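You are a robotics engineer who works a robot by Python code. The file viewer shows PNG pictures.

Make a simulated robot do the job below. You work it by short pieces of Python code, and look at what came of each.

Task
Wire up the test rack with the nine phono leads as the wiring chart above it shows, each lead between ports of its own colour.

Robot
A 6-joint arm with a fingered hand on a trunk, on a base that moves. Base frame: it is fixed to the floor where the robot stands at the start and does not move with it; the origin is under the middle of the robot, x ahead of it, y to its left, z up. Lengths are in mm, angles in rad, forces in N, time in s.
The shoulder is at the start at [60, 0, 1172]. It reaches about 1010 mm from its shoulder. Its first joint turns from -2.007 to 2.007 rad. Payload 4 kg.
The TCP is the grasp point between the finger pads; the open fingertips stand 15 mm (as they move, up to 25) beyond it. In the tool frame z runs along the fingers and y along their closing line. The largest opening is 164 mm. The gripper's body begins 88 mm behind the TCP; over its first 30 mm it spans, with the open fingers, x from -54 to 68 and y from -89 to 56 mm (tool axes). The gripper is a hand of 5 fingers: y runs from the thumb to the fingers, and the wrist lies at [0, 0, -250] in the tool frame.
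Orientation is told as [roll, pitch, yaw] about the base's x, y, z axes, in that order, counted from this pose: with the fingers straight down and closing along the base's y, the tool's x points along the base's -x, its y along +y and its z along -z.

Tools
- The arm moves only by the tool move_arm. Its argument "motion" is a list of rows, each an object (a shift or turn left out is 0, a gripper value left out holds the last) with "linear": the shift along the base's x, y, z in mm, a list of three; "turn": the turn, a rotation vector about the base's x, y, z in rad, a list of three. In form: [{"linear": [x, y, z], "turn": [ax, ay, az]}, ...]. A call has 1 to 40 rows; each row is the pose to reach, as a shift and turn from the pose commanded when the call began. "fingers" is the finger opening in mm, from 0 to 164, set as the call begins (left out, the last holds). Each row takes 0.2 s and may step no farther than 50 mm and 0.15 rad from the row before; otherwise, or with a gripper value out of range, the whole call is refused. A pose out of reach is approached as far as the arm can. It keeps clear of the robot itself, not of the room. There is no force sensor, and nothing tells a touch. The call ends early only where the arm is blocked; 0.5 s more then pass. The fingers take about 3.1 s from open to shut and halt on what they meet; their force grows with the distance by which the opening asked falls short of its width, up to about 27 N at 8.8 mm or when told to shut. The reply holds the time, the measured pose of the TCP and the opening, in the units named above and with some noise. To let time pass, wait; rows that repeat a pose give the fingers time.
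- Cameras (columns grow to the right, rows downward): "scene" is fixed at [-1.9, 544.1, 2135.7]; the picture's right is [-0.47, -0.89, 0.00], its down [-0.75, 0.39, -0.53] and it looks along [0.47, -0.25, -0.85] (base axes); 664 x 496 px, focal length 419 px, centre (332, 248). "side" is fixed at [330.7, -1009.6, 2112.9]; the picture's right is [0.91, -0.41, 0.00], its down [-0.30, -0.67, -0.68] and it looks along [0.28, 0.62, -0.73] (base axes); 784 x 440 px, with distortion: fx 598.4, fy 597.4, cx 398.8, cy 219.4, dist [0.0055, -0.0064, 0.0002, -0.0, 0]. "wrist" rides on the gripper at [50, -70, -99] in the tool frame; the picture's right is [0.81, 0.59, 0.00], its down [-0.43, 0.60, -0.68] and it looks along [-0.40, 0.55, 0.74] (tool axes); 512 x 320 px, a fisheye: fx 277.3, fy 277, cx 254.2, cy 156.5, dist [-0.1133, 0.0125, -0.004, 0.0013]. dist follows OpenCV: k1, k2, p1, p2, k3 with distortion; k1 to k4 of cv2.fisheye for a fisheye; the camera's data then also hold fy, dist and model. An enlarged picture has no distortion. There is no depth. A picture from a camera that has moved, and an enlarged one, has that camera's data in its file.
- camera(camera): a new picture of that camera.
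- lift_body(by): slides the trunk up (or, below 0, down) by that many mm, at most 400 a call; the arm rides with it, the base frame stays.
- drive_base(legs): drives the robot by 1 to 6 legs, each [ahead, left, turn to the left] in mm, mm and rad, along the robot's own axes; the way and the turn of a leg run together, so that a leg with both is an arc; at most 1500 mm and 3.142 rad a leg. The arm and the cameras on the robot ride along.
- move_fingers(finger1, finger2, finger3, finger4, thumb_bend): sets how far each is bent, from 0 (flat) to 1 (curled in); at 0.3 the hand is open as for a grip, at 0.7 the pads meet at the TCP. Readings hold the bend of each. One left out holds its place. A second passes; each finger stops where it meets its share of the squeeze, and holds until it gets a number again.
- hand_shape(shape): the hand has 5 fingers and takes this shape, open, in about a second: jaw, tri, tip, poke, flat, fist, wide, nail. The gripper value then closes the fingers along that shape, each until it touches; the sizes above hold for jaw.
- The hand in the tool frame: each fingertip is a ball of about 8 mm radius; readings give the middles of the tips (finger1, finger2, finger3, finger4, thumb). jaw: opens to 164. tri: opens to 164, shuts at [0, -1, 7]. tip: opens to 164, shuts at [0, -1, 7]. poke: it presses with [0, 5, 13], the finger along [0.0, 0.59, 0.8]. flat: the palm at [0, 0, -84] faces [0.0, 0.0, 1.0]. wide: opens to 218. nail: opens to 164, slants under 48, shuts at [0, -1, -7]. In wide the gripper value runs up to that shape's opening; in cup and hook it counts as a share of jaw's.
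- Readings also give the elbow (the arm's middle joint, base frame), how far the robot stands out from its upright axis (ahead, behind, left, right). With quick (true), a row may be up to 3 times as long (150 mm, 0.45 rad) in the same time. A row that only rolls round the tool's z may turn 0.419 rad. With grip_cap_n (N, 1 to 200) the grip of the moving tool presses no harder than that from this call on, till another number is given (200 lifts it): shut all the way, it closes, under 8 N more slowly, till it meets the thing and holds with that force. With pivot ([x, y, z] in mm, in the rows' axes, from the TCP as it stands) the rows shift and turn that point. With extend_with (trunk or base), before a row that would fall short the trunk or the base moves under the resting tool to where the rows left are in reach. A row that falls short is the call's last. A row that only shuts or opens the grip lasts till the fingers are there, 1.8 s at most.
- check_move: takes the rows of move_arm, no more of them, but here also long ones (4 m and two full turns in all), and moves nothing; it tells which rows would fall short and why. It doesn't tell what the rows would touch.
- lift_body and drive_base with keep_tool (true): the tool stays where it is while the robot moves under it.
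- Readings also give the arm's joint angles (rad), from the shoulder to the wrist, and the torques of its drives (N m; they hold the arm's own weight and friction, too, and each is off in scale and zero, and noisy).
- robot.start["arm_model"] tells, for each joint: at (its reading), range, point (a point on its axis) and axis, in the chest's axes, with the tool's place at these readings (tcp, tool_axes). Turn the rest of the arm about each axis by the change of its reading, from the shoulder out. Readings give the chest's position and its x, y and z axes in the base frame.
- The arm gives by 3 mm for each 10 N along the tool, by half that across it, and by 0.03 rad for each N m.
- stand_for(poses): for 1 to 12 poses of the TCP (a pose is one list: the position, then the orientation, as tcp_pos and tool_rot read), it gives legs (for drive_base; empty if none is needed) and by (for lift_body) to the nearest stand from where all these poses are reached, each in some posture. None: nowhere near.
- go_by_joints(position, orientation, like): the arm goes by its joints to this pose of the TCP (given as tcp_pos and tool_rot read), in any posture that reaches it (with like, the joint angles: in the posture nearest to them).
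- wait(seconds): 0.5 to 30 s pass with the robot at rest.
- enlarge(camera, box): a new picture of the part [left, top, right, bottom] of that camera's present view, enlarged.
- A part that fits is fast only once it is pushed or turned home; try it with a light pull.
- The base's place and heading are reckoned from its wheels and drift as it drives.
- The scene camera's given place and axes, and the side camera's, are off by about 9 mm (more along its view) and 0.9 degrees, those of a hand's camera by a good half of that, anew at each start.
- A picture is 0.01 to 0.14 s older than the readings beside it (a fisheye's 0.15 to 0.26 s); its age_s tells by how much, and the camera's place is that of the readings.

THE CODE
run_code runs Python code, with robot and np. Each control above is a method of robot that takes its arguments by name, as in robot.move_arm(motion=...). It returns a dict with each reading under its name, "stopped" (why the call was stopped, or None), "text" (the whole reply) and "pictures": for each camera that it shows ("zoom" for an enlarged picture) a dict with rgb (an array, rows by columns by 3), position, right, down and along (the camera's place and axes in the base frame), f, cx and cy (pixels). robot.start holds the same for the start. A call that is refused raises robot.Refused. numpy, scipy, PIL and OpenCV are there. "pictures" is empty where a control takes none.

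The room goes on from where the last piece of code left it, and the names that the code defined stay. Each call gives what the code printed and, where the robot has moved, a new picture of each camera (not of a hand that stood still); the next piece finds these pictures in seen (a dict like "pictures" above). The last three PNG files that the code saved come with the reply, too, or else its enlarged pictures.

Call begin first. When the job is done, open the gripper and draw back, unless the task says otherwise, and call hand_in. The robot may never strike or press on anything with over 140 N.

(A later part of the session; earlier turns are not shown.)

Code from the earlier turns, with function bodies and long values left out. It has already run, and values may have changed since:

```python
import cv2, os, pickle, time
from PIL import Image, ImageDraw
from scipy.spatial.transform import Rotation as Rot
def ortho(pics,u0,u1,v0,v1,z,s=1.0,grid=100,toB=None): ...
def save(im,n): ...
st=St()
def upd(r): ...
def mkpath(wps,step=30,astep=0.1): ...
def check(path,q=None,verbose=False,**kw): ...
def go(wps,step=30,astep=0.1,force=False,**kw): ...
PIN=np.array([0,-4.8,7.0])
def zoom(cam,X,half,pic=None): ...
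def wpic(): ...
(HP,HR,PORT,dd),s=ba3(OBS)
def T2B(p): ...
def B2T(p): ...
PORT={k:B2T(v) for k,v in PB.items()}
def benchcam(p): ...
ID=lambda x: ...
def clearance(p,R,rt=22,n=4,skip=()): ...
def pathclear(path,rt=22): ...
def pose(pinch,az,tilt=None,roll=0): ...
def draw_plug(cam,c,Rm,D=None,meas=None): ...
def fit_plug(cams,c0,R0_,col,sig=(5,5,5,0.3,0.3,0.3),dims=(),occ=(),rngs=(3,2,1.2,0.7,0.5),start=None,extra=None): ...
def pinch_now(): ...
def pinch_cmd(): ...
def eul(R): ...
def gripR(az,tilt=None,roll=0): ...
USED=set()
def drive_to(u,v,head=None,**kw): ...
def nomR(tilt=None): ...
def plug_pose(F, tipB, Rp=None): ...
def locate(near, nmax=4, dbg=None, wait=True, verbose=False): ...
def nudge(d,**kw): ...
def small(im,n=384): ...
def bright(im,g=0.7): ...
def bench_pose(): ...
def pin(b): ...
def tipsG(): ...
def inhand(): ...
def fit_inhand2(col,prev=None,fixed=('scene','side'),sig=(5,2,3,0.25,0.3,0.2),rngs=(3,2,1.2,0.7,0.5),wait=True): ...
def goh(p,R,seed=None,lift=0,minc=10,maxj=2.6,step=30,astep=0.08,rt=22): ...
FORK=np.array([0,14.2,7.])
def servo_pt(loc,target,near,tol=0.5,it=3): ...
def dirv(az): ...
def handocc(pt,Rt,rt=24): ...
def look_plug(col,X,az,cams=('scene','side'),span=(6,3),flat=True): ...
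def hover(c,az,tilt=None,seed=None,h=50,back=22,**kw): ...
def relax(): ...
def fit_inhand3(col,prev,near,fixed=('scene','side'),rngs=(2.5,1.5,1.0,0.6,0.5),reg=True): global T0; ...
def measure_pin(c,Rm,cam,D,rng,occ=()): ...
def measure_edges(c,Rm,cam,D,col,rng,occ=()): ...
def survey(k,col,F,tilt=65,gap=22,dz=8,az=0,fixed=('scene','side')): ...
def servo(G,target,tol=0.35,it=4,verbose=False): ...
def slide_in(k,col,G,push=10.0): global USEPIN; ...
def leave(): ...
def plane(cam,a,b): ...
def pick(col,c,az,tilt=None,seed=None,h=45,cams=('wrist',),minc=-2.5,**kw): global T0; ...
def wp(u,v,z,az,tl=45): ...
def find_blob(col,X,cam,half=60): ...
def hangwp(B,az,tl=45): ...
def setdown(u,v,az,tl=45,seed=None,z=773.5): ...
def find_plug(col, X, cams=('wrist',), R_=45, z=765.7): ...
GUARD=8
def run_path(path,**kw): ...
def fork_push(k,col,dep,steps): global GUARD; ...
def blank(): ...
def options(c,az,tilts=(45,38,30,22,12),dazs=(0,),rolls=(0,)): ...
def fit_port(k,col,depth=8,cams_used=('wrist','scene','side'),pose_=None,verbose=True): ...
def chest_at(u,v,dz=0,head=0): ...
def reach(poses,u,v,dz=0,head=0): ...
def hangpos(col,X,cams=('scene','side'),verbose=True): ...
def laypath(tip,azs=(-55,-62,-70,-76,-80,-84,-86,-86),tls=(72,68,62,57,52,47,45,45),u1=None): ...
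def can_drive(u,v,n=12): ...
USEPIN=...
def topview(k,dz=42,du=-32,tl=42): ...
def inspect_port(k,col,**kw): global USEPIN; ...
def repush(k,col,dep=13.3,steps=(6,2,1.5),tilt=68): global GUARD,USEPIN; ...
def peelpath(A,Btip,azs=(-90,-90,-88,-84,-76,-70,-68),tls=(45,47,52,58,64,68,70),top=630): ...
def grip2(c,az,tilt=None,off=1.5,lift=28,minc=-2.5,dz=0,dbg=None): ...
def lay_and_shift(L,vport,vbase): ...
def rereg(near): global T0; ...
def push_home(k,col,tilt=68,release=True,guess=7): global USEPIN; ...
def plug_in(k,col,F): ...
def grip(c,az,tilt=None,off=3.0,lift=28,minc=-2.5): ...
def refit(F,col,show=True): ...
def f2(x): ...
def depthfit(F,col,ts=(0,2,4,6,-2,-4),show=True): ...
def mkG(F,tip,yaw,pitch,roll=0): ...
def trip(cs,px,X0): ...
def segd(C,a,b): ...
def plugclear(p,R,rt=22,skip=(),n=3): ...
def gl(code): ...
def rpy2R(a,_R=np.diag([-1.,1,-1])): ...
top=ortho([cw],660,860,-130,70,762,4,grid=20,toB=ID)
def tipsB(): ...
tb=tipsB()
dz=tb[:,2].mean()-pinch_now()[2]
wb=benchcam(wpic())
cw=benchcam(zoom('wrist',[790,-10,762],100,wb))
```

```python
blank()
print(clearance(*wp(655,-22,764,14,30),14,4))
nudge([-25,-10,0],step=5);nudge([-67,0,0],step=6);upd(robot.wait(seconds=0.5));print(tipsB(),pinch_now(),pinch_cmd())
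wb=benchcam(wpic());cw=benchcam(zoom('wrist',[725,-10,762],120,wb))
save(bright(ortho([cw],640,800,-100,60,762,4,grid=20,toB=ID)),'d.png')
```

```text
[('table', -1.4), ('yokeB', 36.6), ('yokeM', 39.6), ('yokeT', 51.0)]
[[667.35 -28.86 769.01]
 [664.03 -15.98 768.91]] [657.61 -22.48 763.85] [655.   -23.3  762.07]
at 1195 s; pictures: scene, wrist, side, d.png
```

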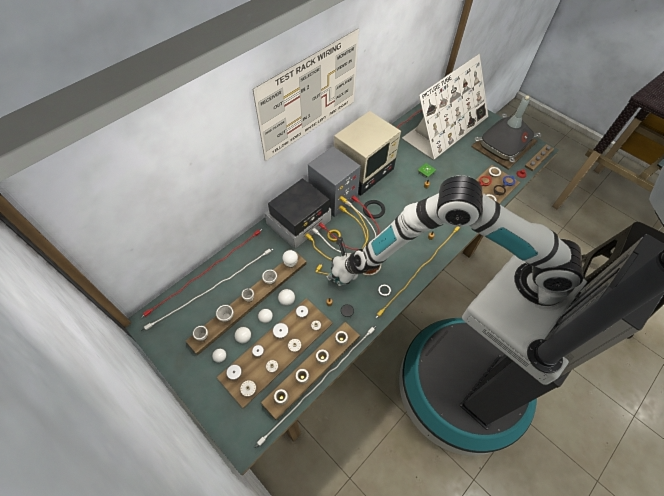

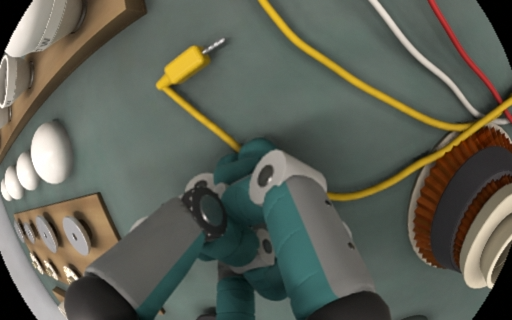

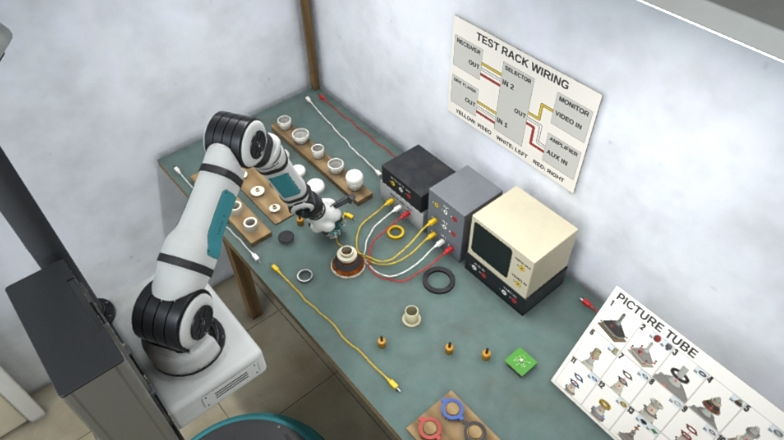

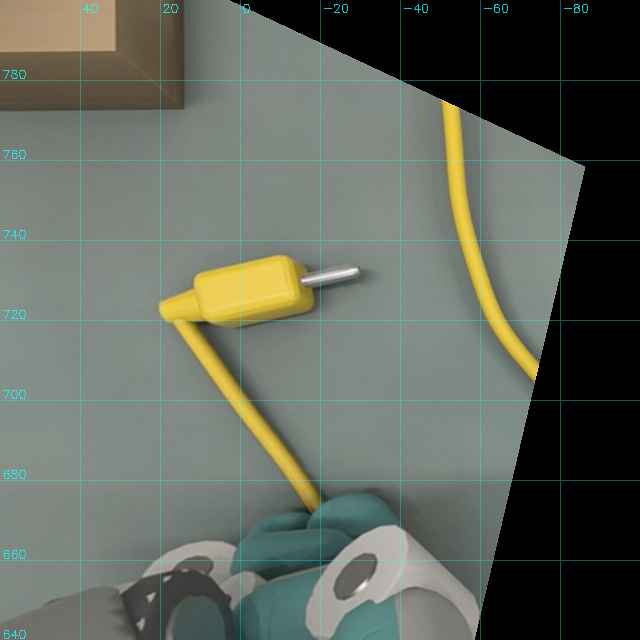

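```python
blank()
nudge([0,0,5],step=2);pin(0.64);nudge([0,0,25],step=8);pin(0.605)
go([wp(670,-10,840,-5,42)],step=15);upd(robot.wait(seconds=0.5))
F=find_plug('Y',(727,-2),cams=('wrist',),R_=30);save(F['img'],'d.png')
c=F['c'].copy();c[2]=765.7;az=F['az']
for v in (-60,0,60,120): print(v,reach([pose(c+[0,0,4.5],az),pose(c+[0,0,50]-22*dirv(az),az)],70,v))
print(clearance(*pose(c+[0,0,4.5]-3*dirv(az),az),26),clearance(*pose(c+[0,0,4.5]-3*dirv(az),az+0.2),26))
```

```text
coarse 0.9 [714.5   9.5 765.7] -84
plug [714.88  10.77 765.87] ypr [-80.42  -0.53  -2.23] [77] 60
-60 [[([-0.4, 1.17, 1.37, 2.23, -1.06, 2.45], 0.36), ([-0.4, 1.17, 1.37, -0.91, 1.06, -0.69], 0.36)], [([-0.43, 1.07, 1.41, 2.28, -1.11, 2.42], 0.31), ([-0.43, 1.07, 1.41, -0.87, 1.11, -0.72], 0.31)]]
0 [[([-0.3, 1.13, 1.46, 2.15, -0.99, 2.47], 0.43), ([-0.3, 1.13, 1.46, -1.0, 0.99, -0.68], 0.43)], [([-0.34, 1.03, 1.51, 2.2, -1.03, 2.43], 0.38), ([-0.34, 1.03, 1.5, -0.95, 1.03, -0.71], 0.38)]]
60 [[([-0.2, 1.1, 1.52, 2.05, -0.92, 2.47], 0.49), ([-0.2, 1.1, 1.52, -1.09, 0.92, -0.67], 0.49)], [([-0.24, 1.0, 1.58, 2.11, -0.96, 2.43], 0.45), ([-0.24, 1.0, 1.58, -1.03, 0.96, -0.71], 0.45)]]
120 [[([-0.09, 1.09, 1.55, -1.18, 0.87, -0.67], 0.55), ([-0.09, 1.09, 1.56, 1.96, -0.87, 2.47], 0.53)], [([-0.13, 0.98, 1.62, 2.03, -0.9, 2.43], 0.51), ([-0.13, 0.98, 1.62, -1.12, 0.9, -0.72], 0.51)]]
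[('table', -0.8), ('bulb', 14.3), ('cupboard', 25.4), ('d1', 29.9)] [('table', -0.8), ('bulb', 21.1), ('d1', 32.9), ('cupboard', 34.5)]
at 1201 s; pictures: scene, wrist, side, d.png
```

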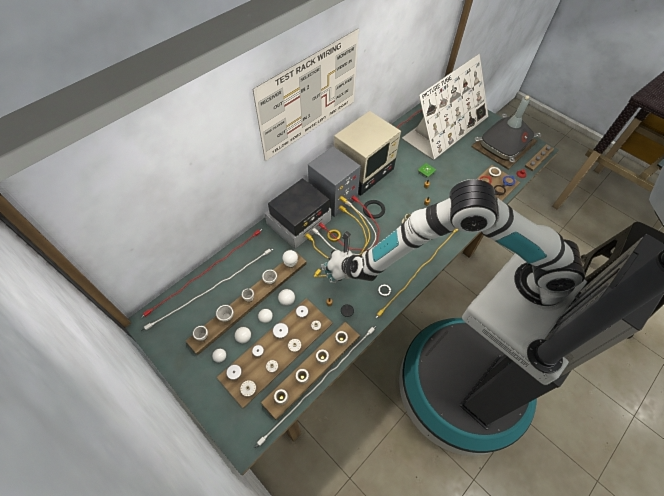

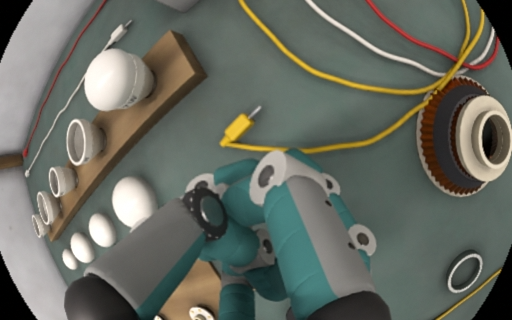

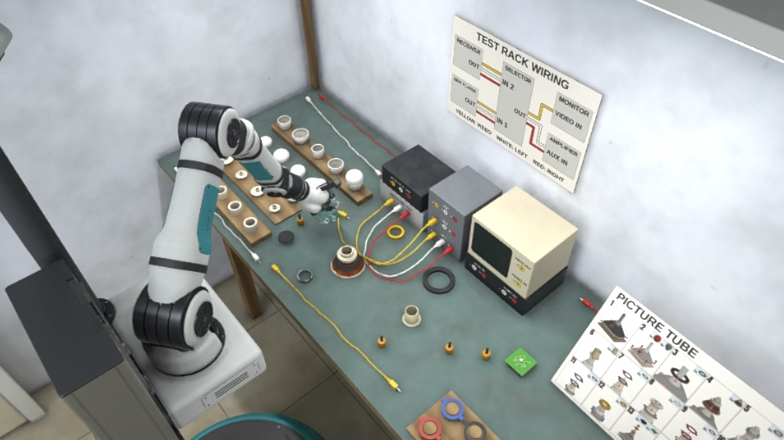

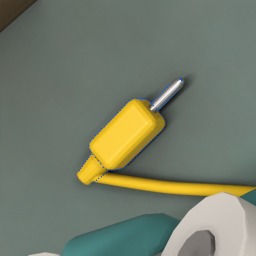

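```python
blank()
pin(0.675)
go([wp(686,-15,800,18,32)],step=12);upd(robot.wait(seconds=0.5));off=tipsB().mean(0)-pinch_cmd();print(off)
d=dirv(np.radians(22));M0=np.array([694,-11,774.0])
go([wp(*(M0-off+[0,0,8]),18,32)],step=8);go([wp(*(M0-off),18,32)],step=3)
go([wp(*(M0-off+22*d+[0,0,-1.5]),18,32),wp(*(M0-off+22*d+22*dirv(np.radians(45))+[0,0,-2]),18,32)],step=4)
upd(robot.wait(seconds=0.5));print(tipsB())
wb=benchcam(wpic());cw=benchcam(zoom('wrist',[745,10,762],110,wb));im1=bright(ortho([cw],660,800,-60,80,765,4,grid=20,toB=ID))
nudge([-10,-6,6],step=4);go([wp(680,-10,840,5,42)],step=15);pin(0.605);upd(robot.wait(seconds=0.5))
wb=benchcam(wpic());cw=benchcam(zoom('wrist',[735,20,762],110,wb));im2=bright(ortho([cw],660,800,-60,80,765,4,grid=20,toB=ID))
save(np.hstack([im1,im2]),'d.png')
```

```text
[4.48 1.83 3.61]
[[734.71   4.7  770.83]
 [728.2   18.58 770.78]]
at 1214 s; pictures: scene, wrist, side, d.png
```

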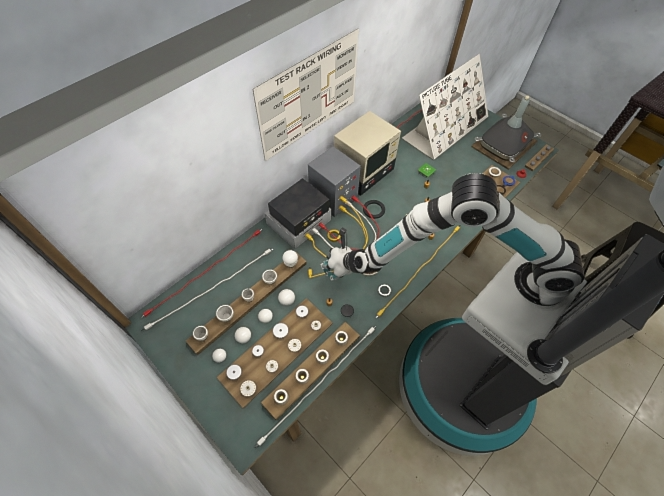

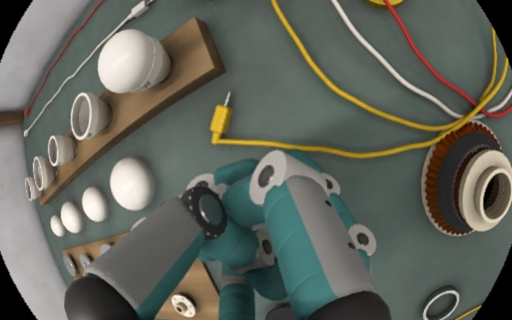

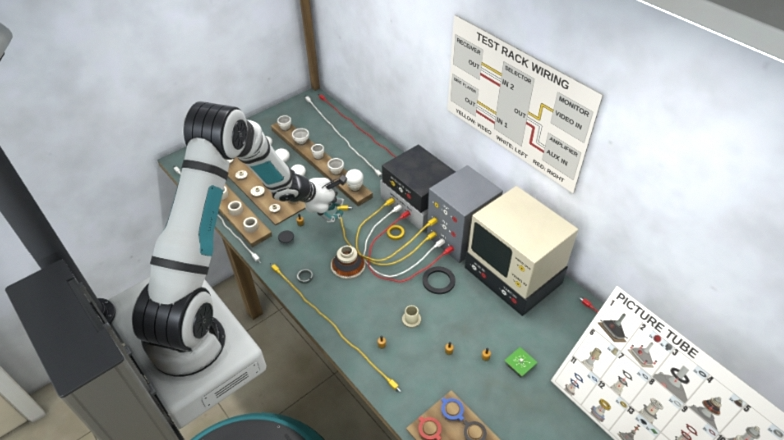

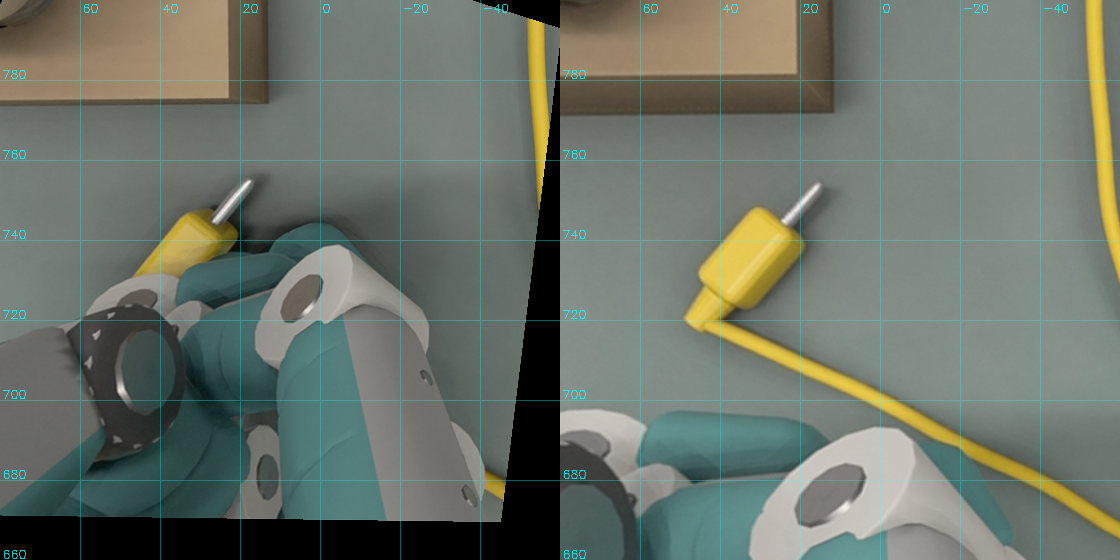

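```python
blank()
F=find_plug('Y',(735,32),cams=('wrist',),R_=20);c=F['c'].copy();c[2]=765.7;az=F['az']
options(c,az,tilts=(45,40));print(reach([pose(c+[0,0,50]-22*dirv(az),az)],52,-317))
hover(c,az,h=48);upd(robot.wait(seconds=0.5))
Fw=look_plug('Y',c,az,('wrist','scene'),span=(2,2),flat=False);save(Fw['img'],'d.png')
```

```text
coarse 0.92 [735.5  31.  765.7] -42
plug [734.89  31.3  766.01] ypr [-41.05  -0.42  -2.51] [76] 69
45 0 0 [('bulb', 15.9), ('cupboard', 21.6)] [(array([-0.74,  1.34,  1.  , -0.99,  1.  , -1.02]), 0.42)]
40 0 0 [('bulb', 11.7), ('cupboard', 21.8)] [(array([-0.72,  1.31,  1.01, -0.9 ,  0.95, -1.1 ]), 0.47)]
[[([-0.78, 1.23, 1.09, 2.17, -1.02, 2.11], 0.39), ([-0.78, 1.23, 1.09, -0.97, 1.02, -1.03], 0.39)]]
plug [732.6   32.11 772.19] ypr [-41.    -3.14   3.13] [58, 0] 53
at 1217 s; pictures: scene, wrist, side, d.png
```

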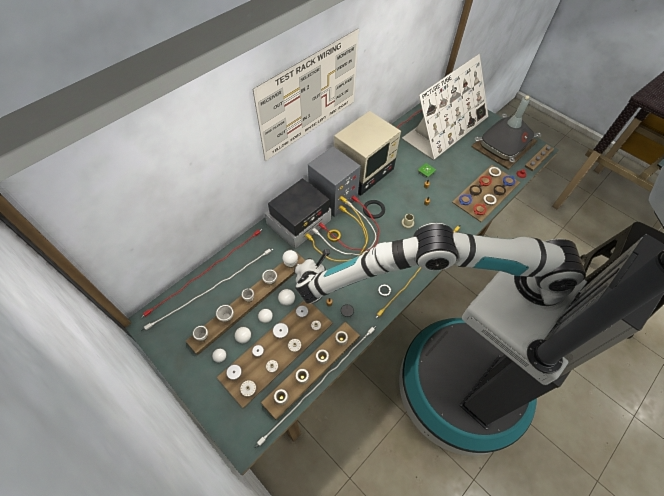

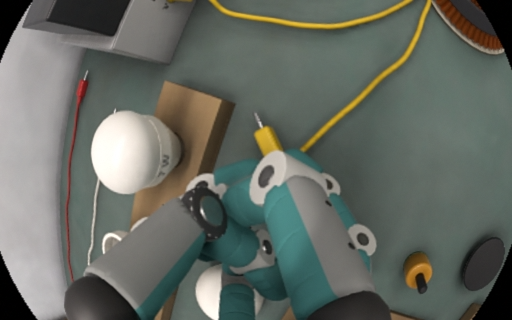

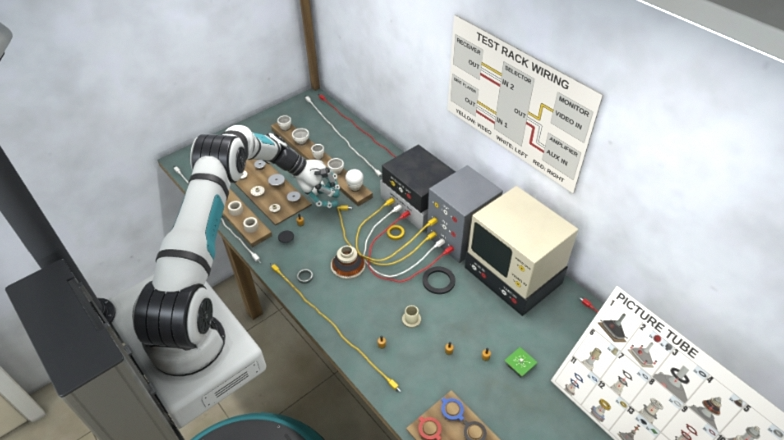

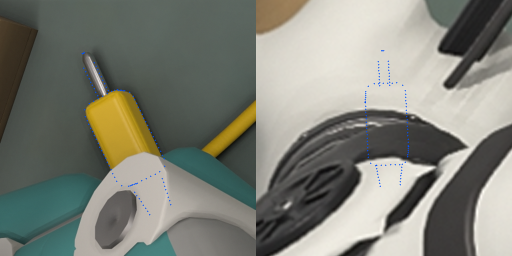

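```python
blank()
Fw=look_plug('Y',c,az,('wrist',),span=(2,2));c=Fw['c'].copy();c[2]=765.7
grip(c,Fw['az'],off=1.5)
F=fit_inhand2('Y',None,fixed=());save(np.hstack([Fw['img'],small(F['img'],256)]),'d.png')
```

```text
plug [735.12  32.74 765.9 ] ypr [-40.3   -0.34  -2.13] [56] 51
tightened
tips [-10.1 -15.9   9.7  12.2  -5.    5.9] -> [-18.3 -13.2   8.7   3.7 -13.7   6.7] gap 22.1
 wrist only: tip [29.1   0.24 11.37] [ -8.56 -11.77   9.11] 30 30
in hand: centre-mid [ 1.15 -3.36  3.82] tip [29.1   0.24 11.37] yaw,pitch(down+),roll [ -8.56 -11.77   9.11] n [30] 30
at 1230 s; pictures: scene, wrist, side, d.png
```

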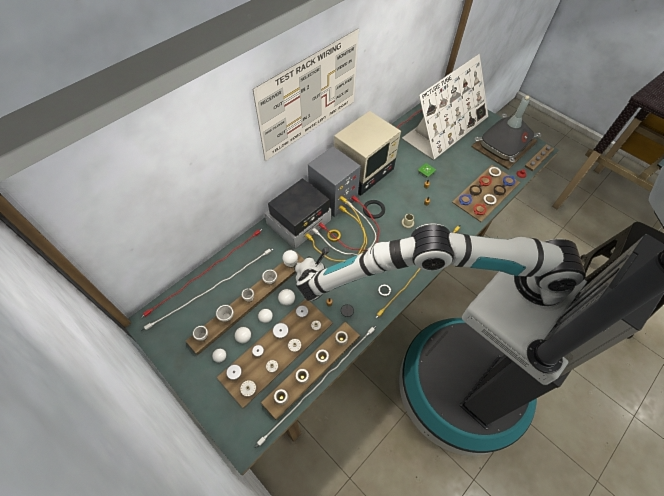

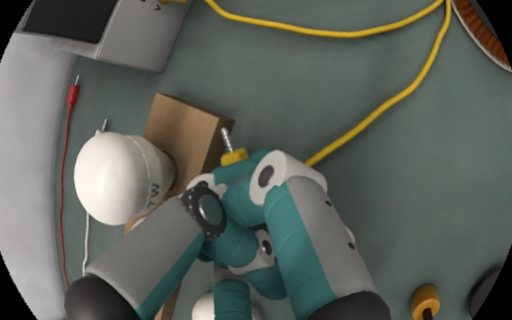

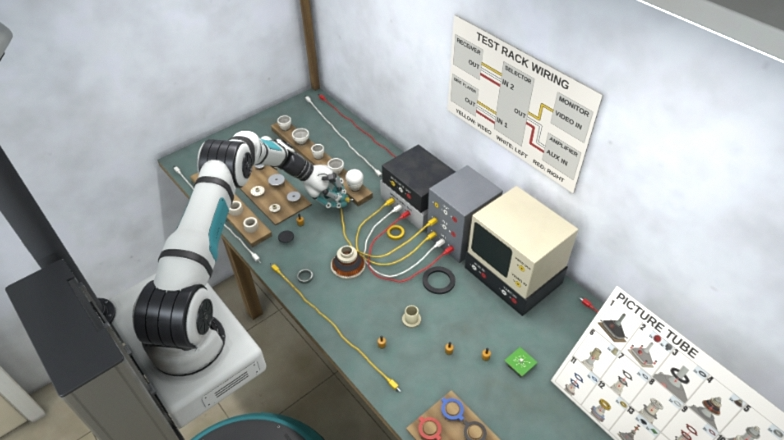

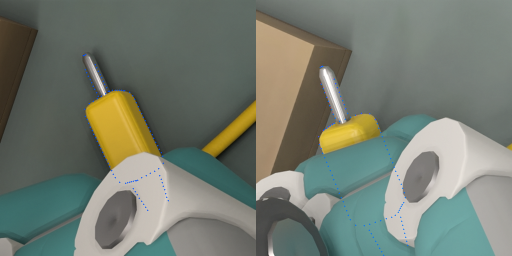

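```python
blank()
go([wp(728,30,810,-35,45)],step=10)
goh(*wp(722,38,815,72,45),seed=[-0.25,1,0,1.6,-1.6,-0.6,-2.2],step=12,astep=0.06);print(st.q,tipsG())
setdown(718,45,72,z=772.5)
F=find_plug('Y',(720,48),cams=('wrist',),R_=30);save(F['img'],'d.png')
c=F['c'].copy();c[2]=765.7;options(c,F['az'],tilts=(45,))
```

```text
[-0.32  1.03  0.    1.5  -1.67 -0.61 -2.21] [-18.3 -13.2   8.7   3.7 -13.7   6.7]
coarse 0.88 [717.5  50.5 765.7] 72
plug [717.58  48.55 765.76] ypr [64.48  1.96 -2.62] [73] 61
45 0 0 [('cupboard', 33.6), ('bulb', 34.8)] [(array([-0.37,  1.11,  1.51,  1.77,  0.51,  0.76]), 0.9)]
at 1251 s; pictures: scene, wrist, side, d.png
```

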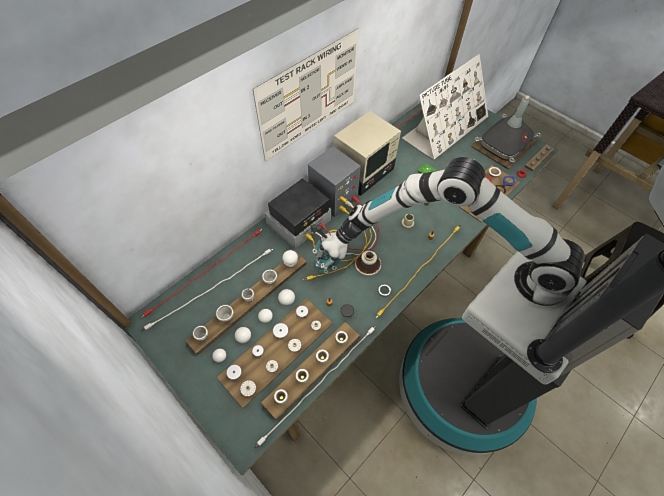

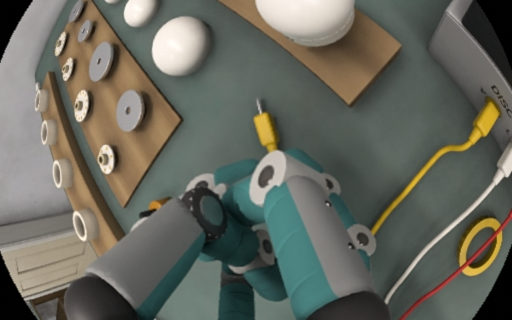

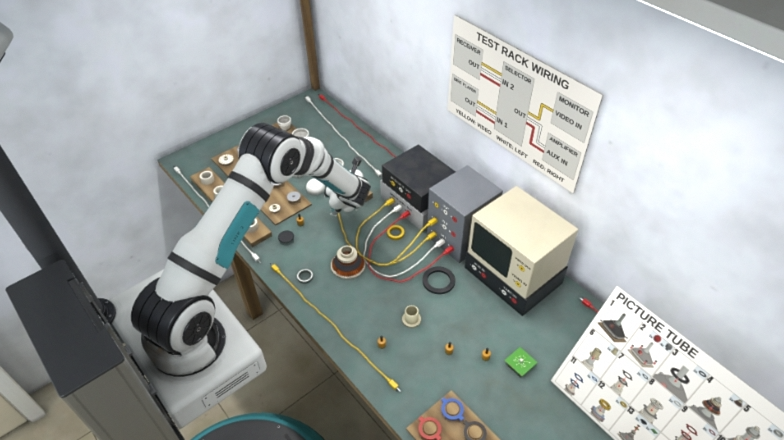

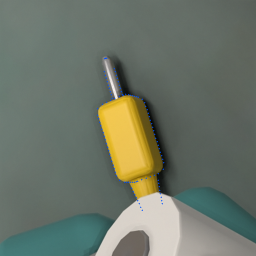

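```python
blank()
def fit_inhand4(col,prev,near,show=False):
    F=fit_inhand3(col,prev,near)
    Rn=nomR();mid=0.5*(st.tips[1]+st.tips[2]);c0=mid+Rn@np.array([5,0,-4]);occ=handocc(np.zeros(3),np.eye(3),18);sig=(6,2,3.0,0.25,0.3,0.2)
    base=np.r_[Rn.T@(F['c']-c0),Rot.from_matrix(Rn.T@F['R']).as_rotvec()];res=[];ray_=Rn.T@(F['c']-HP);ray_/=np.linalg.norm(ray_)
    for t in (0,2.2,4.4,-2.2):
        G=fit_plug(F['cams'],c0,Rn,col,sig=sig,occ=occ,rngs=(1.3,0.9,0.6,0.5),start=base+np.r_[ray_*t,0,0,0]);G['tip']=G['c']+G['R']@[25.4,0,0];res.append(G)
        print('   ',t,Rn.T@(G['tip']-PIN),eul(Rn.T@G['R']),G['good'],[len(m) for m in G['M']])
    return F
grip(c,F['az'],off=4.0)
F=fit_inhand2('Y',None,fixed=());save(F['img'],'d.png')
```

```text
tips [-10.7 -11.    7.9  13.1 -12.6  10.1] -> [-10.7 -11.    7.9  13.1 -12.6  10.1] gap 24.0
 wrist only: tip [37.91 -4.65  2.08] [-4.59 -1.35 12.9 ] 45 44
in hand: centre-mid [ 7.15 -1.42 -1.13] tip [37.91 -4.65  2.08] yaw,pitch(down+),roll [-4.59 -1.35 12.9 ] n [45] 44
at 1261 s; pictures: scene, wrist, side, d.png
```

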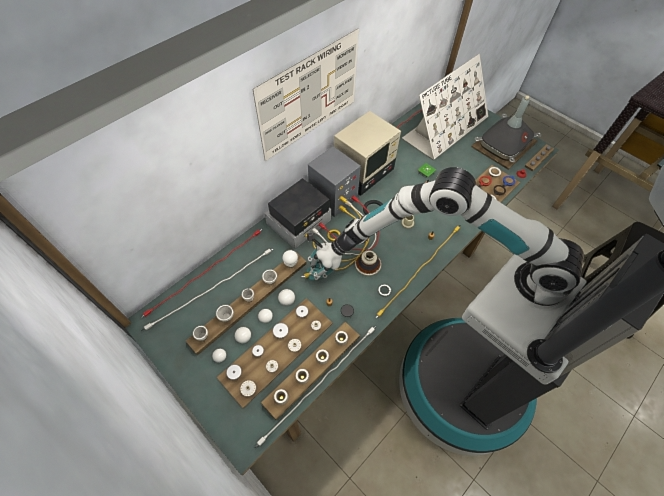

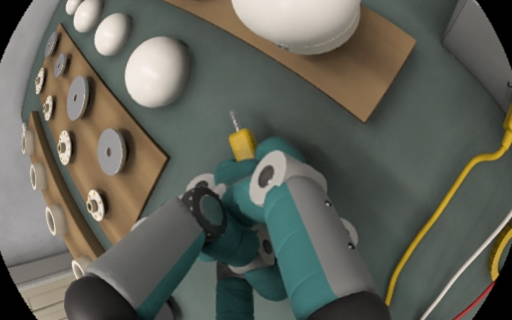

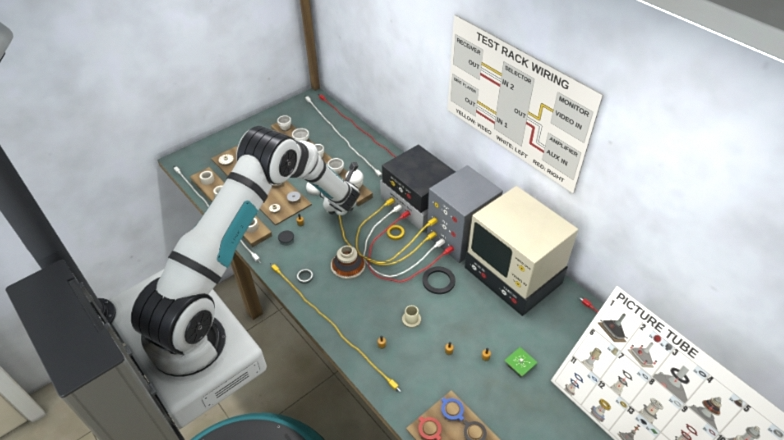

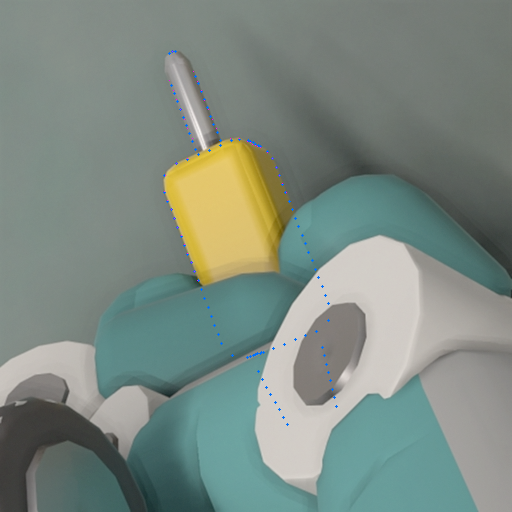

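```python
blank()
k='recV';P=PORT[k]
go([wp(715,20,880,60)],step=15,astep=0.07)
goh(*wp(755,P[1]+5,P[2]+50,5,55),seed=[-0.45,1,0,1.6,-2.3,0.6,-0.5],step=15,astep=0.06);print(st.q,tipsG())
go([wp(775,P[1],P[2]+25,0,60)],step=15,astep=0.07);print(rereg(P))
F=fit_inhand2('Y',None,fixed=())
def survey2(k,col,F,tilt=65,gap=30,dz=4,dv=0,az=0):
    R=gripR(np.radians(az),np.radians(tilt));p=T2B(PORT[k]+[-gap,dv,dz])-R@F['tip']
    pc=pathclear(mkpath([(p,R)]),18);assert pc[0][1]>5,pc
    pc=plugclear(p,R,18);assert pc[0][1]>2,pc
    go([(p,R)],step=12,astep=0.06)
    return fit_inhand4(col,F,PORT[k])
F=survey2(k,'Y',F,dv=8);save(F['img'],'d.png')
```

```text
[-0.49  0.73  0.    1.89 -2.42  0.52 -0.41] [-10.9  -9.3   7.6  13.1 -12.6  10.1]
(array([ 0.8 , -0.38, -1.37]), 3)
 wrist only: tip [37.72 -5.39  3.44] [-5.37 -2.61 15.16] 45 41
in hand: centre-mid [ 6.52 -1.91 -1.04] tip [37.72 -5.39  3.44] yaw,pitch(down+),roll [-5.37 -2.61 15.16] n [45] 41
ports 2 drift [-0.28  0.95 -0.27] | centre-mid [ 7.04 -0.97 -2.73] tip [38.27 -4.3  -0.15] ypr [-5.03  1.66 12.98] n [44, 16, 43] 60
    0 [38.29 -4.29 -0.21] [-5.09  1.73 12.88] 60 [44, 16, 43]
    2.2 [38.76 -1.81 -3.72] [-1.3   4.69  7.24] 76 [41, 35, 42]
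    4.4 [38.72 -1.85 -3.86] [-1.64  6.22  2.23] 73 [41, 36, 41]
    -2.2 [38.27 -4.3  -0.14] [-4.94  1.8  12.99] 59 [44, 16, 43]
at 1271 s; pictures: scene, wrist, side, d.png
```

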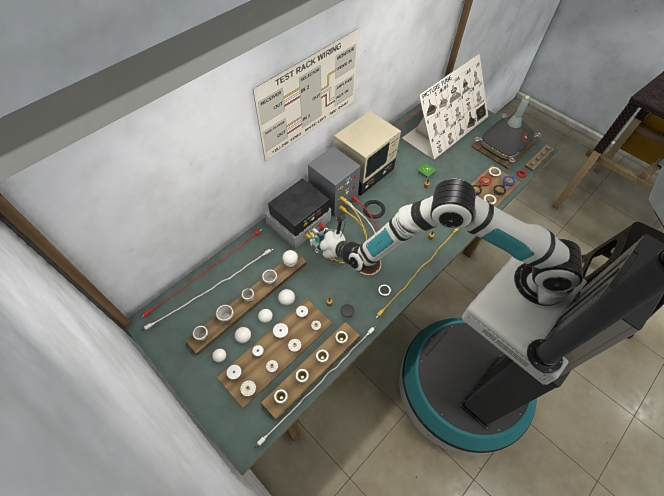

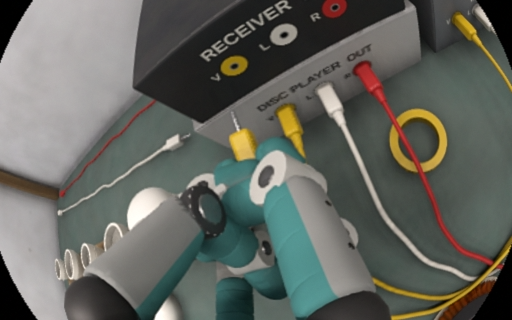

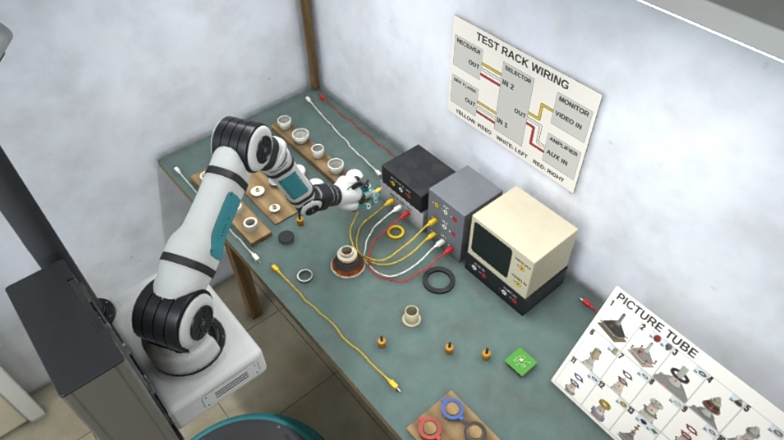

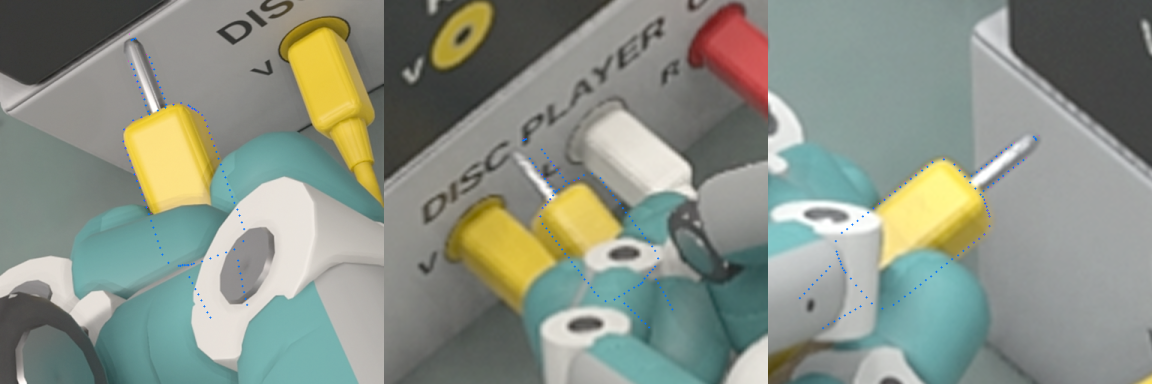

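```python
blank()
def bestdepth(F,col,ts=(0,2.2,4.4,-2.2),show=False):
    Rn=nomR();mid=0.5*(st.tips[1]+st.tips[2]);c0=mid+Rn@np.array([5,0,-4]);occ=handocc(np.zeros(3),np.eye(3),18);sig=(6,2,3.0,0.25,0.3,0.2)
    base=np.r_[Rn.T@(F['c']-c0),Rot.from_matrix(Rn.T@F['R']).as_rotvec()];res=[];ray_=Rn.T@(F['c']-HP);ray_/=np.linalg.norm(ray_)
    for t in ts:
        G=fit_plug(F['cams'],c0,Rn,col,sig=sig,occ=occ,rngs=(1.3,0.9,0.6,0.5),start=base+np.r_[ray_*t,0,0,0]);G['tip']=G['c']+G['R']@[25.4,0,0];res.append(G)
        if show: print('   ',t,Rn.T@(G['tip']-PIN),eul(Rn.T@G['R']),G['good'],[len(m) for m in G['M']])
    G=max(res,key=lambda g:g['good']+0.9*len(g['M'][1]));G['cams']=F['cams']
    print('best: tip',Rn.T@(G['tip']-PIN),'ypr',eul(Rn.T@G['R']),G['good'],[len(m) for m in G['M']])
    G['img']=np.hstack([small(bright(draw_plug(c_,G['c'],G['R'],meas=m)),384) for c_,m in zip(G['cams'],G['M'])]);return G
def fit_inhand4(col,prev,near): return bestdepth(fit_inhand3(col,prev,near),col,show=True)
G=bestdepth(F,'Y');Image.fromarray(G['img']).save('g.png')
q,e,m,mj=check(mkpath([plug_pose(G,PORT[k]+[-12,0,0]),plug_pose(G,PORT[k]+[10,0,0])]));print(q,m);assert m>0.08
Fq,im=slide_in(k,'Y',G);save(im,'d.png')
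```

```text
best: tip [38.76 -1.81 -3.72] ypr [-1.3   4.69  7.24] 76 [41, 35, 42]
[-0.43  0.94  0.    1.56 -2.07  0.36 -0.76] 0.4802133815841949
servo ports 3 err [ 0.47 -0.25  0.02]
tip shift in picture [ 0.15 -0.24 -0.04] 40
recV depth 6.6 ypr [ 0. -1. 12.] 29 / 29
hand-model tip [ 7.62  0.38 -0.38] [ -9.7 -10.8   8.4  11.8 -15.   10.5]
at 1278 s; pictures: scene, wrist, side, g.png, d.png
```

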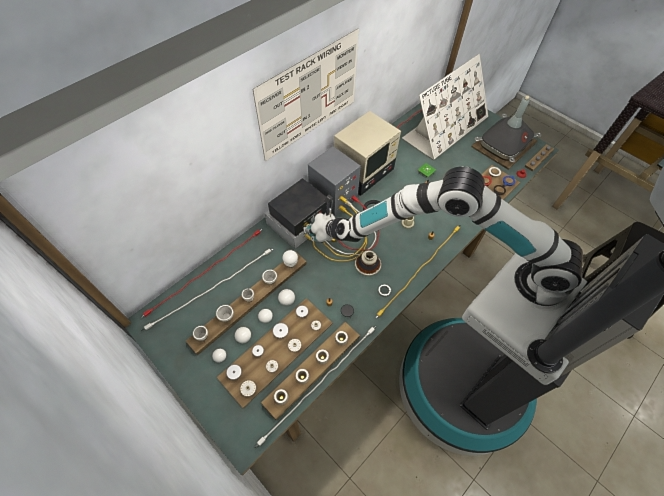

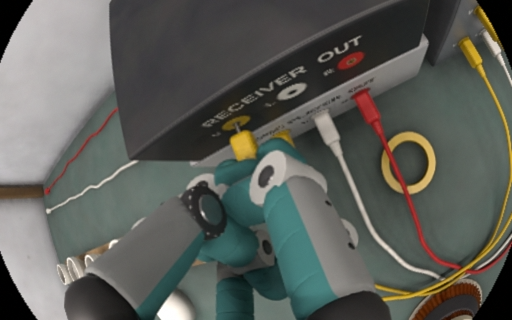

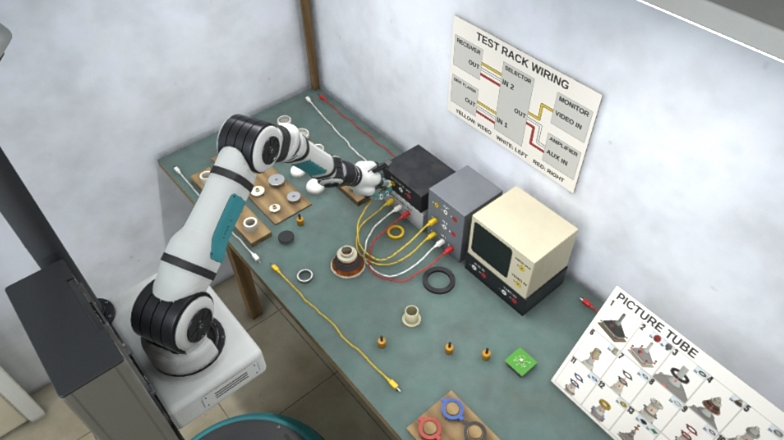

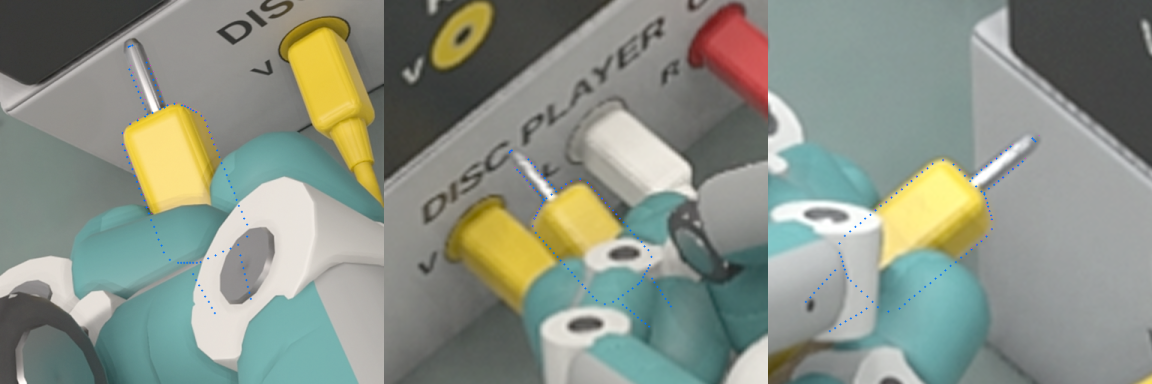

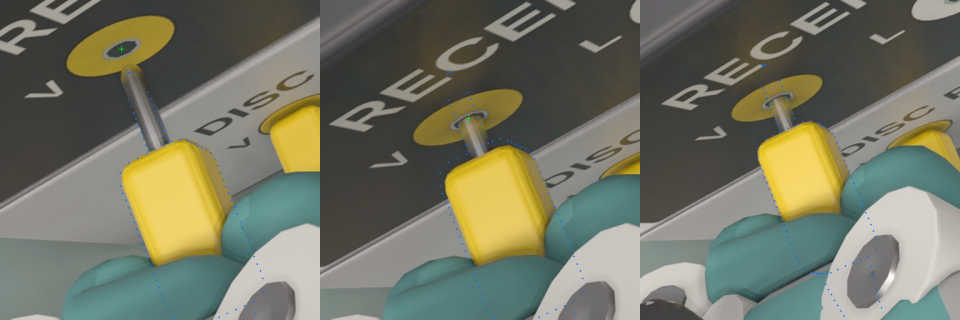

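```python
blank()
def fork_push(k,col,dep,steps):
    global GUARD
    GUARD=16;tot=0;corr=np.zeros(3)
    try:
        for du in steps:
            nudge(np.array([du,0,du*0.1])+corr,step=3);tot+=du
            pt,Rt,n=locate(PORT[k]);Fq=fit_port(k,col,max(dep,9.5),('wrist',),(pt,Rt,n));dep=Fq['depth'];f=pt+Rt@FORK-PORT[k]
            tq=np.array(st.r['joint torques'])[[0,5]]
            print('  pushed',tot,'fork',f,tipsG(),'j1,j6',tq)
            corr=np.array([0,np.clip(-0.5*f[1],-1,1),np.clip(-0.6*f[2],-1,2)])
            if dep>12.7 or Fq['good']<20 or np.abs(st.tips[1,1]-st.tips[2,1])>8 or f[0]>-27 or abs(tq[1])>4.6: break
        lag=B2T(st.cmdp)-B2T(st.p)
        nudge([-8,0,-max(0,lag[2])],step=4)
    finally: GUARD=8
    return Fq
def push_home(k,col,tilt=68,release=True,guess=7,back=18):
    global USEPIN
    USEPIN=False
    try:
        if release:
            pin(0.605);upd(robot.wait(seconds=0.6));nudge([-back,0,2],step=8)
        Fq=fit_port(k,col,guess,('wrist',));ims=[small(Fq['img'],256)];dep=Fq['depth'];save(ims[0],'d.png')
        assert dep>5.3 and Fq['good']>25,'plug is not in far enough'
        tg=Fq['c']+Fq['R']@[-21.5,0,0];tg[1:]=0.3*tg[1:]+0.7*PORT[k][1:];tg[2]+=0.3
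        R=gripR(0,np.radians(tilt));p=T2B(tg+[-2,0,2])-R@FORK;cl=clearance(T2B(tg)-R@FORK,R,22);assert cl[0][1]>2,cl
        pin(0.615);go([(p,R)],astep=0.06,step=10)
        servo_pt(FORK,tg,PORT[k])
        for b_ in (0.64,0.66): pin(b_)
        assert np.linalg.norm(st.tips[1]-st.tips[2])>15.5,'nothing between the fingertips'
        Fq=fork_push(k,col,dep,(8,3,2,2,2,2));ims.append(small(Fq['img'],256))
        pin(0.605);upd(robot.wait(seconds=0.5));nudge([-6,0,2],step=6)
        Fq=fit_port(k,col,12,('wrist',));ims.append(small(Fq['img'],256))
        if 12.6<Fq['depth']<15 and Fq['good']>=35: USED.add(k);print('HOME',k)
        else: print('NOT SURE',k)
        return Fq,np.hstack(ims)
    finally: USEPIN=True
def plug_in(k,col,F):
    q,e,m,mj=check(mkpath([plug_pose(F,PORT[k]+[-12,0,0]),plug_pose(F,PORT[k]+[10,0,0])]));assert m>0.08,(q,m)
    Fq,im=slide_in(k,col,F);im=cv2.resize(im,(768,256),interpolation=cv2.INTER_AREA);save(im,'d.png')
    assert Fq['depth']>5.5,'not in'
    Fq,im2=push_home(k,col,back=float(np.clip(51-(nomR().T@(F['tip']-PIN))[0],12,22)));save(np.hstack([im,im2[:,512:]]),'d.png');return Fq
Fq,im=push_home(k,'Y',back=13);save(im,'d.png')
```

```text
recV depth 6.9 ypr [ 1. -1. 12.] 52 / 56
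recV depth 13.9 ypr [-0. -0.  2.] 34 / 38
  pushed 8 fork [-34.18   0.59  -1.29] [-12.2 -13.8   6.8   8.1 -15.7   5.2] j1,j6 [1.03 1.56]
recV depth 13.6 ypr [ 1. -1.  1.] 50 / 55
HOME recV
at 1294 s; pictures: scene, wrist, side, d.png
```

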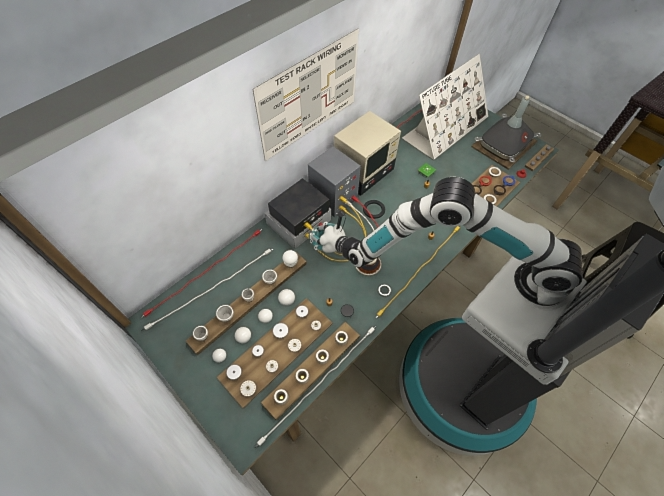

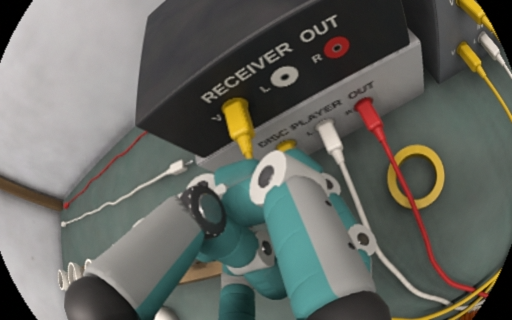

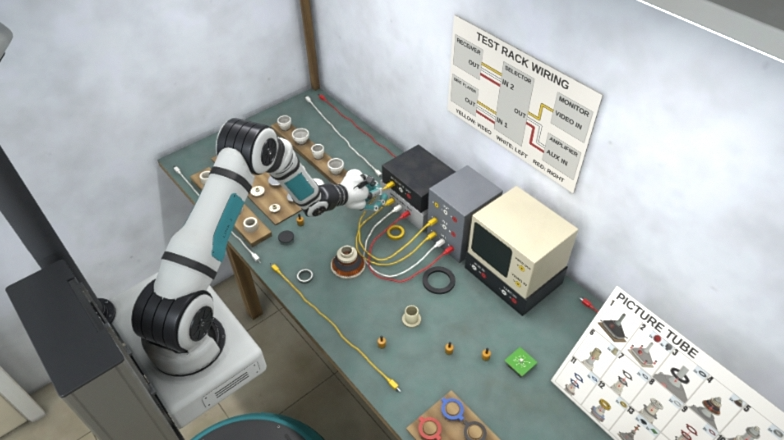

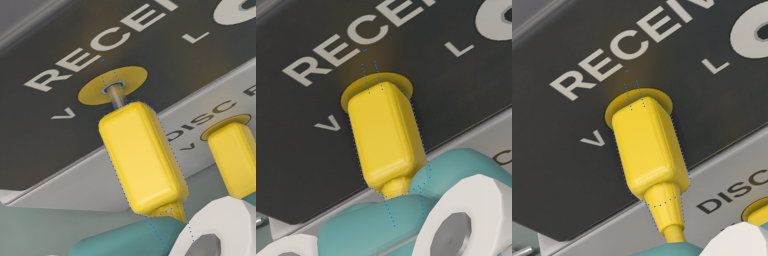

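```python
blank()
leave();go([wp(700,-80,1000,-35,50)],step=25)
c=np.array([911,88,765.7]);az=np.radians(-98)
for u,v in ((165,180),(200,180),(200,220),(225,180)):
    print(u,v,[x[:1] for x in reach([pose(c+[0,0,4.5],az),pose(c+[0,0,50]-22*dirv(az),az),pose(c+[0,0,4.5],az+0.15)],u,v)])
print(clearance(*pose(c+[0,0,4.5],az),26))
```

```text
165 180 [[([-0.1, 1.49, 0.68, 2.35, -1.31, 2.16], 0.11)], [([-0.13, 1.4, 0.74, 2.37, -1.35, 2.16], 0.07)], [([-0.11, 1.38, 0.9, 2.26, -1.15, 2.17], 0.27)]]
200 180 [[([-0.11, 1.35, 0.97, 2.32, -1.21, 2.28], 0.21)], [([-0.14, 1.26, 1.01, 2.35, -1.26, 2.26], 0.16)], [([-0.11, 1.28, 1.12, 2.22, -1.08, 2.27], 0.34)]]
200 220 [[([-0.05, 1.34, 0.99, 2.29, -1.17, 2.25], 0.24)], [([-0.08, 1.25, 1.04, 2.32, -1.21, 2.24], 0.2)], [([-0.05, 1.27, 1.14, 2.18, -1.04, 2.25], 0.37)]]
225 180 [[([-0.11, 1.28, 1.12, 2.3, -1.16, 2.34], 0.26)], [([-0.14, 1.19, 1.16, 2.33, -1.2, 2.32], 0.21)], [([-0.12, 1.22, 1.25, 2.19, -1.04, 2.34], 0.38)]]
[('table', -0.8), ('cupboard', 41.1), ('cup2', 41.5), ('bulb', 42.2)]
at 1298 s; pictures: scene, wrist, side, d.png
```

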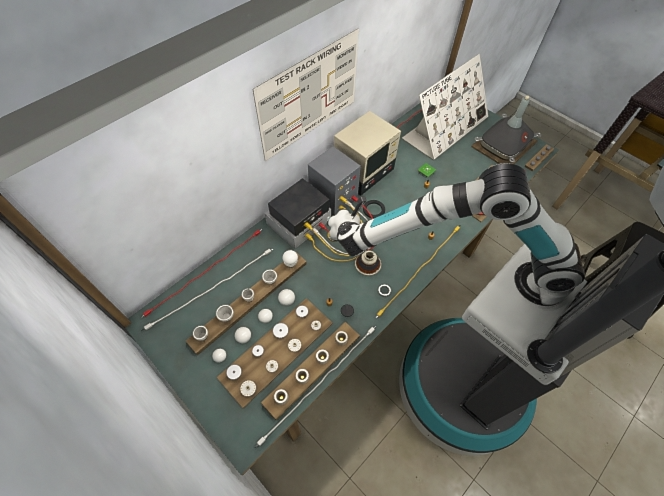

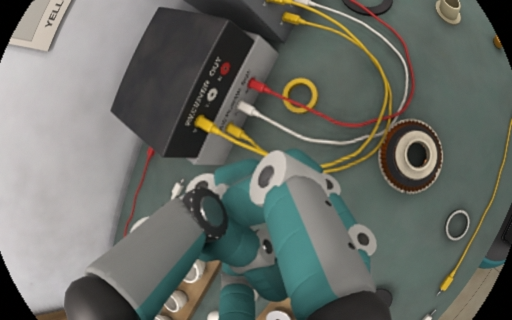

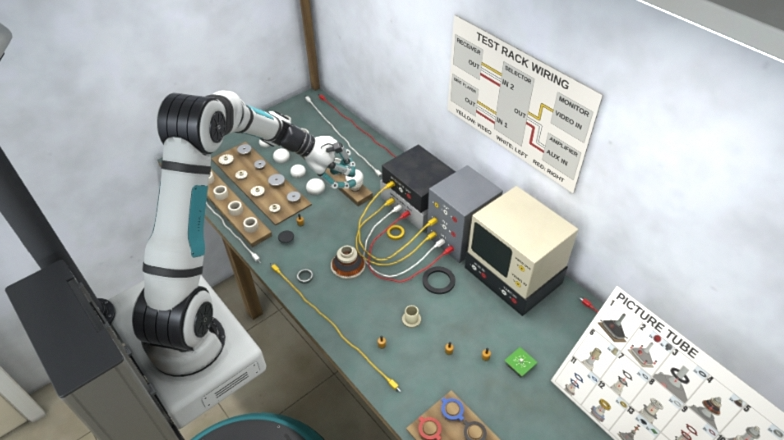

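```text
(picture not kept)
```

```python
blank()
go([wp(680,-340,1040,-55,50)],step=30)
r=drive_to(55,180);print(r['stopped']);r=drive_to(200,180);print(r['stopped'])
go([wp(880,130,980,-75)],step=30);go([wp(905,120,900,-90),wp(915,118,835,-97)],step=25);upd(robot.wait(seconds=0.5));print(st.q)
F=find_plug('W',(911,90),cams=('wrist',),R_=20);save(F['img'],'d.png')
```

```text
base [ 52.88 183.63  -0.45] 0.007
None
base [204.69 171.99  -0.45] 0.009
None
[-0.15  1.21  0.    1.05 -0.79  1.27 -0.89]
coarse 0.89 [916.   83.5 765.7] -96
plug [914.8   85.99 765.58] ypr [-96.68  -0.96  -0.52] [72] 58
at 1309 s; pictures: scene, wrist, side, d.png
```

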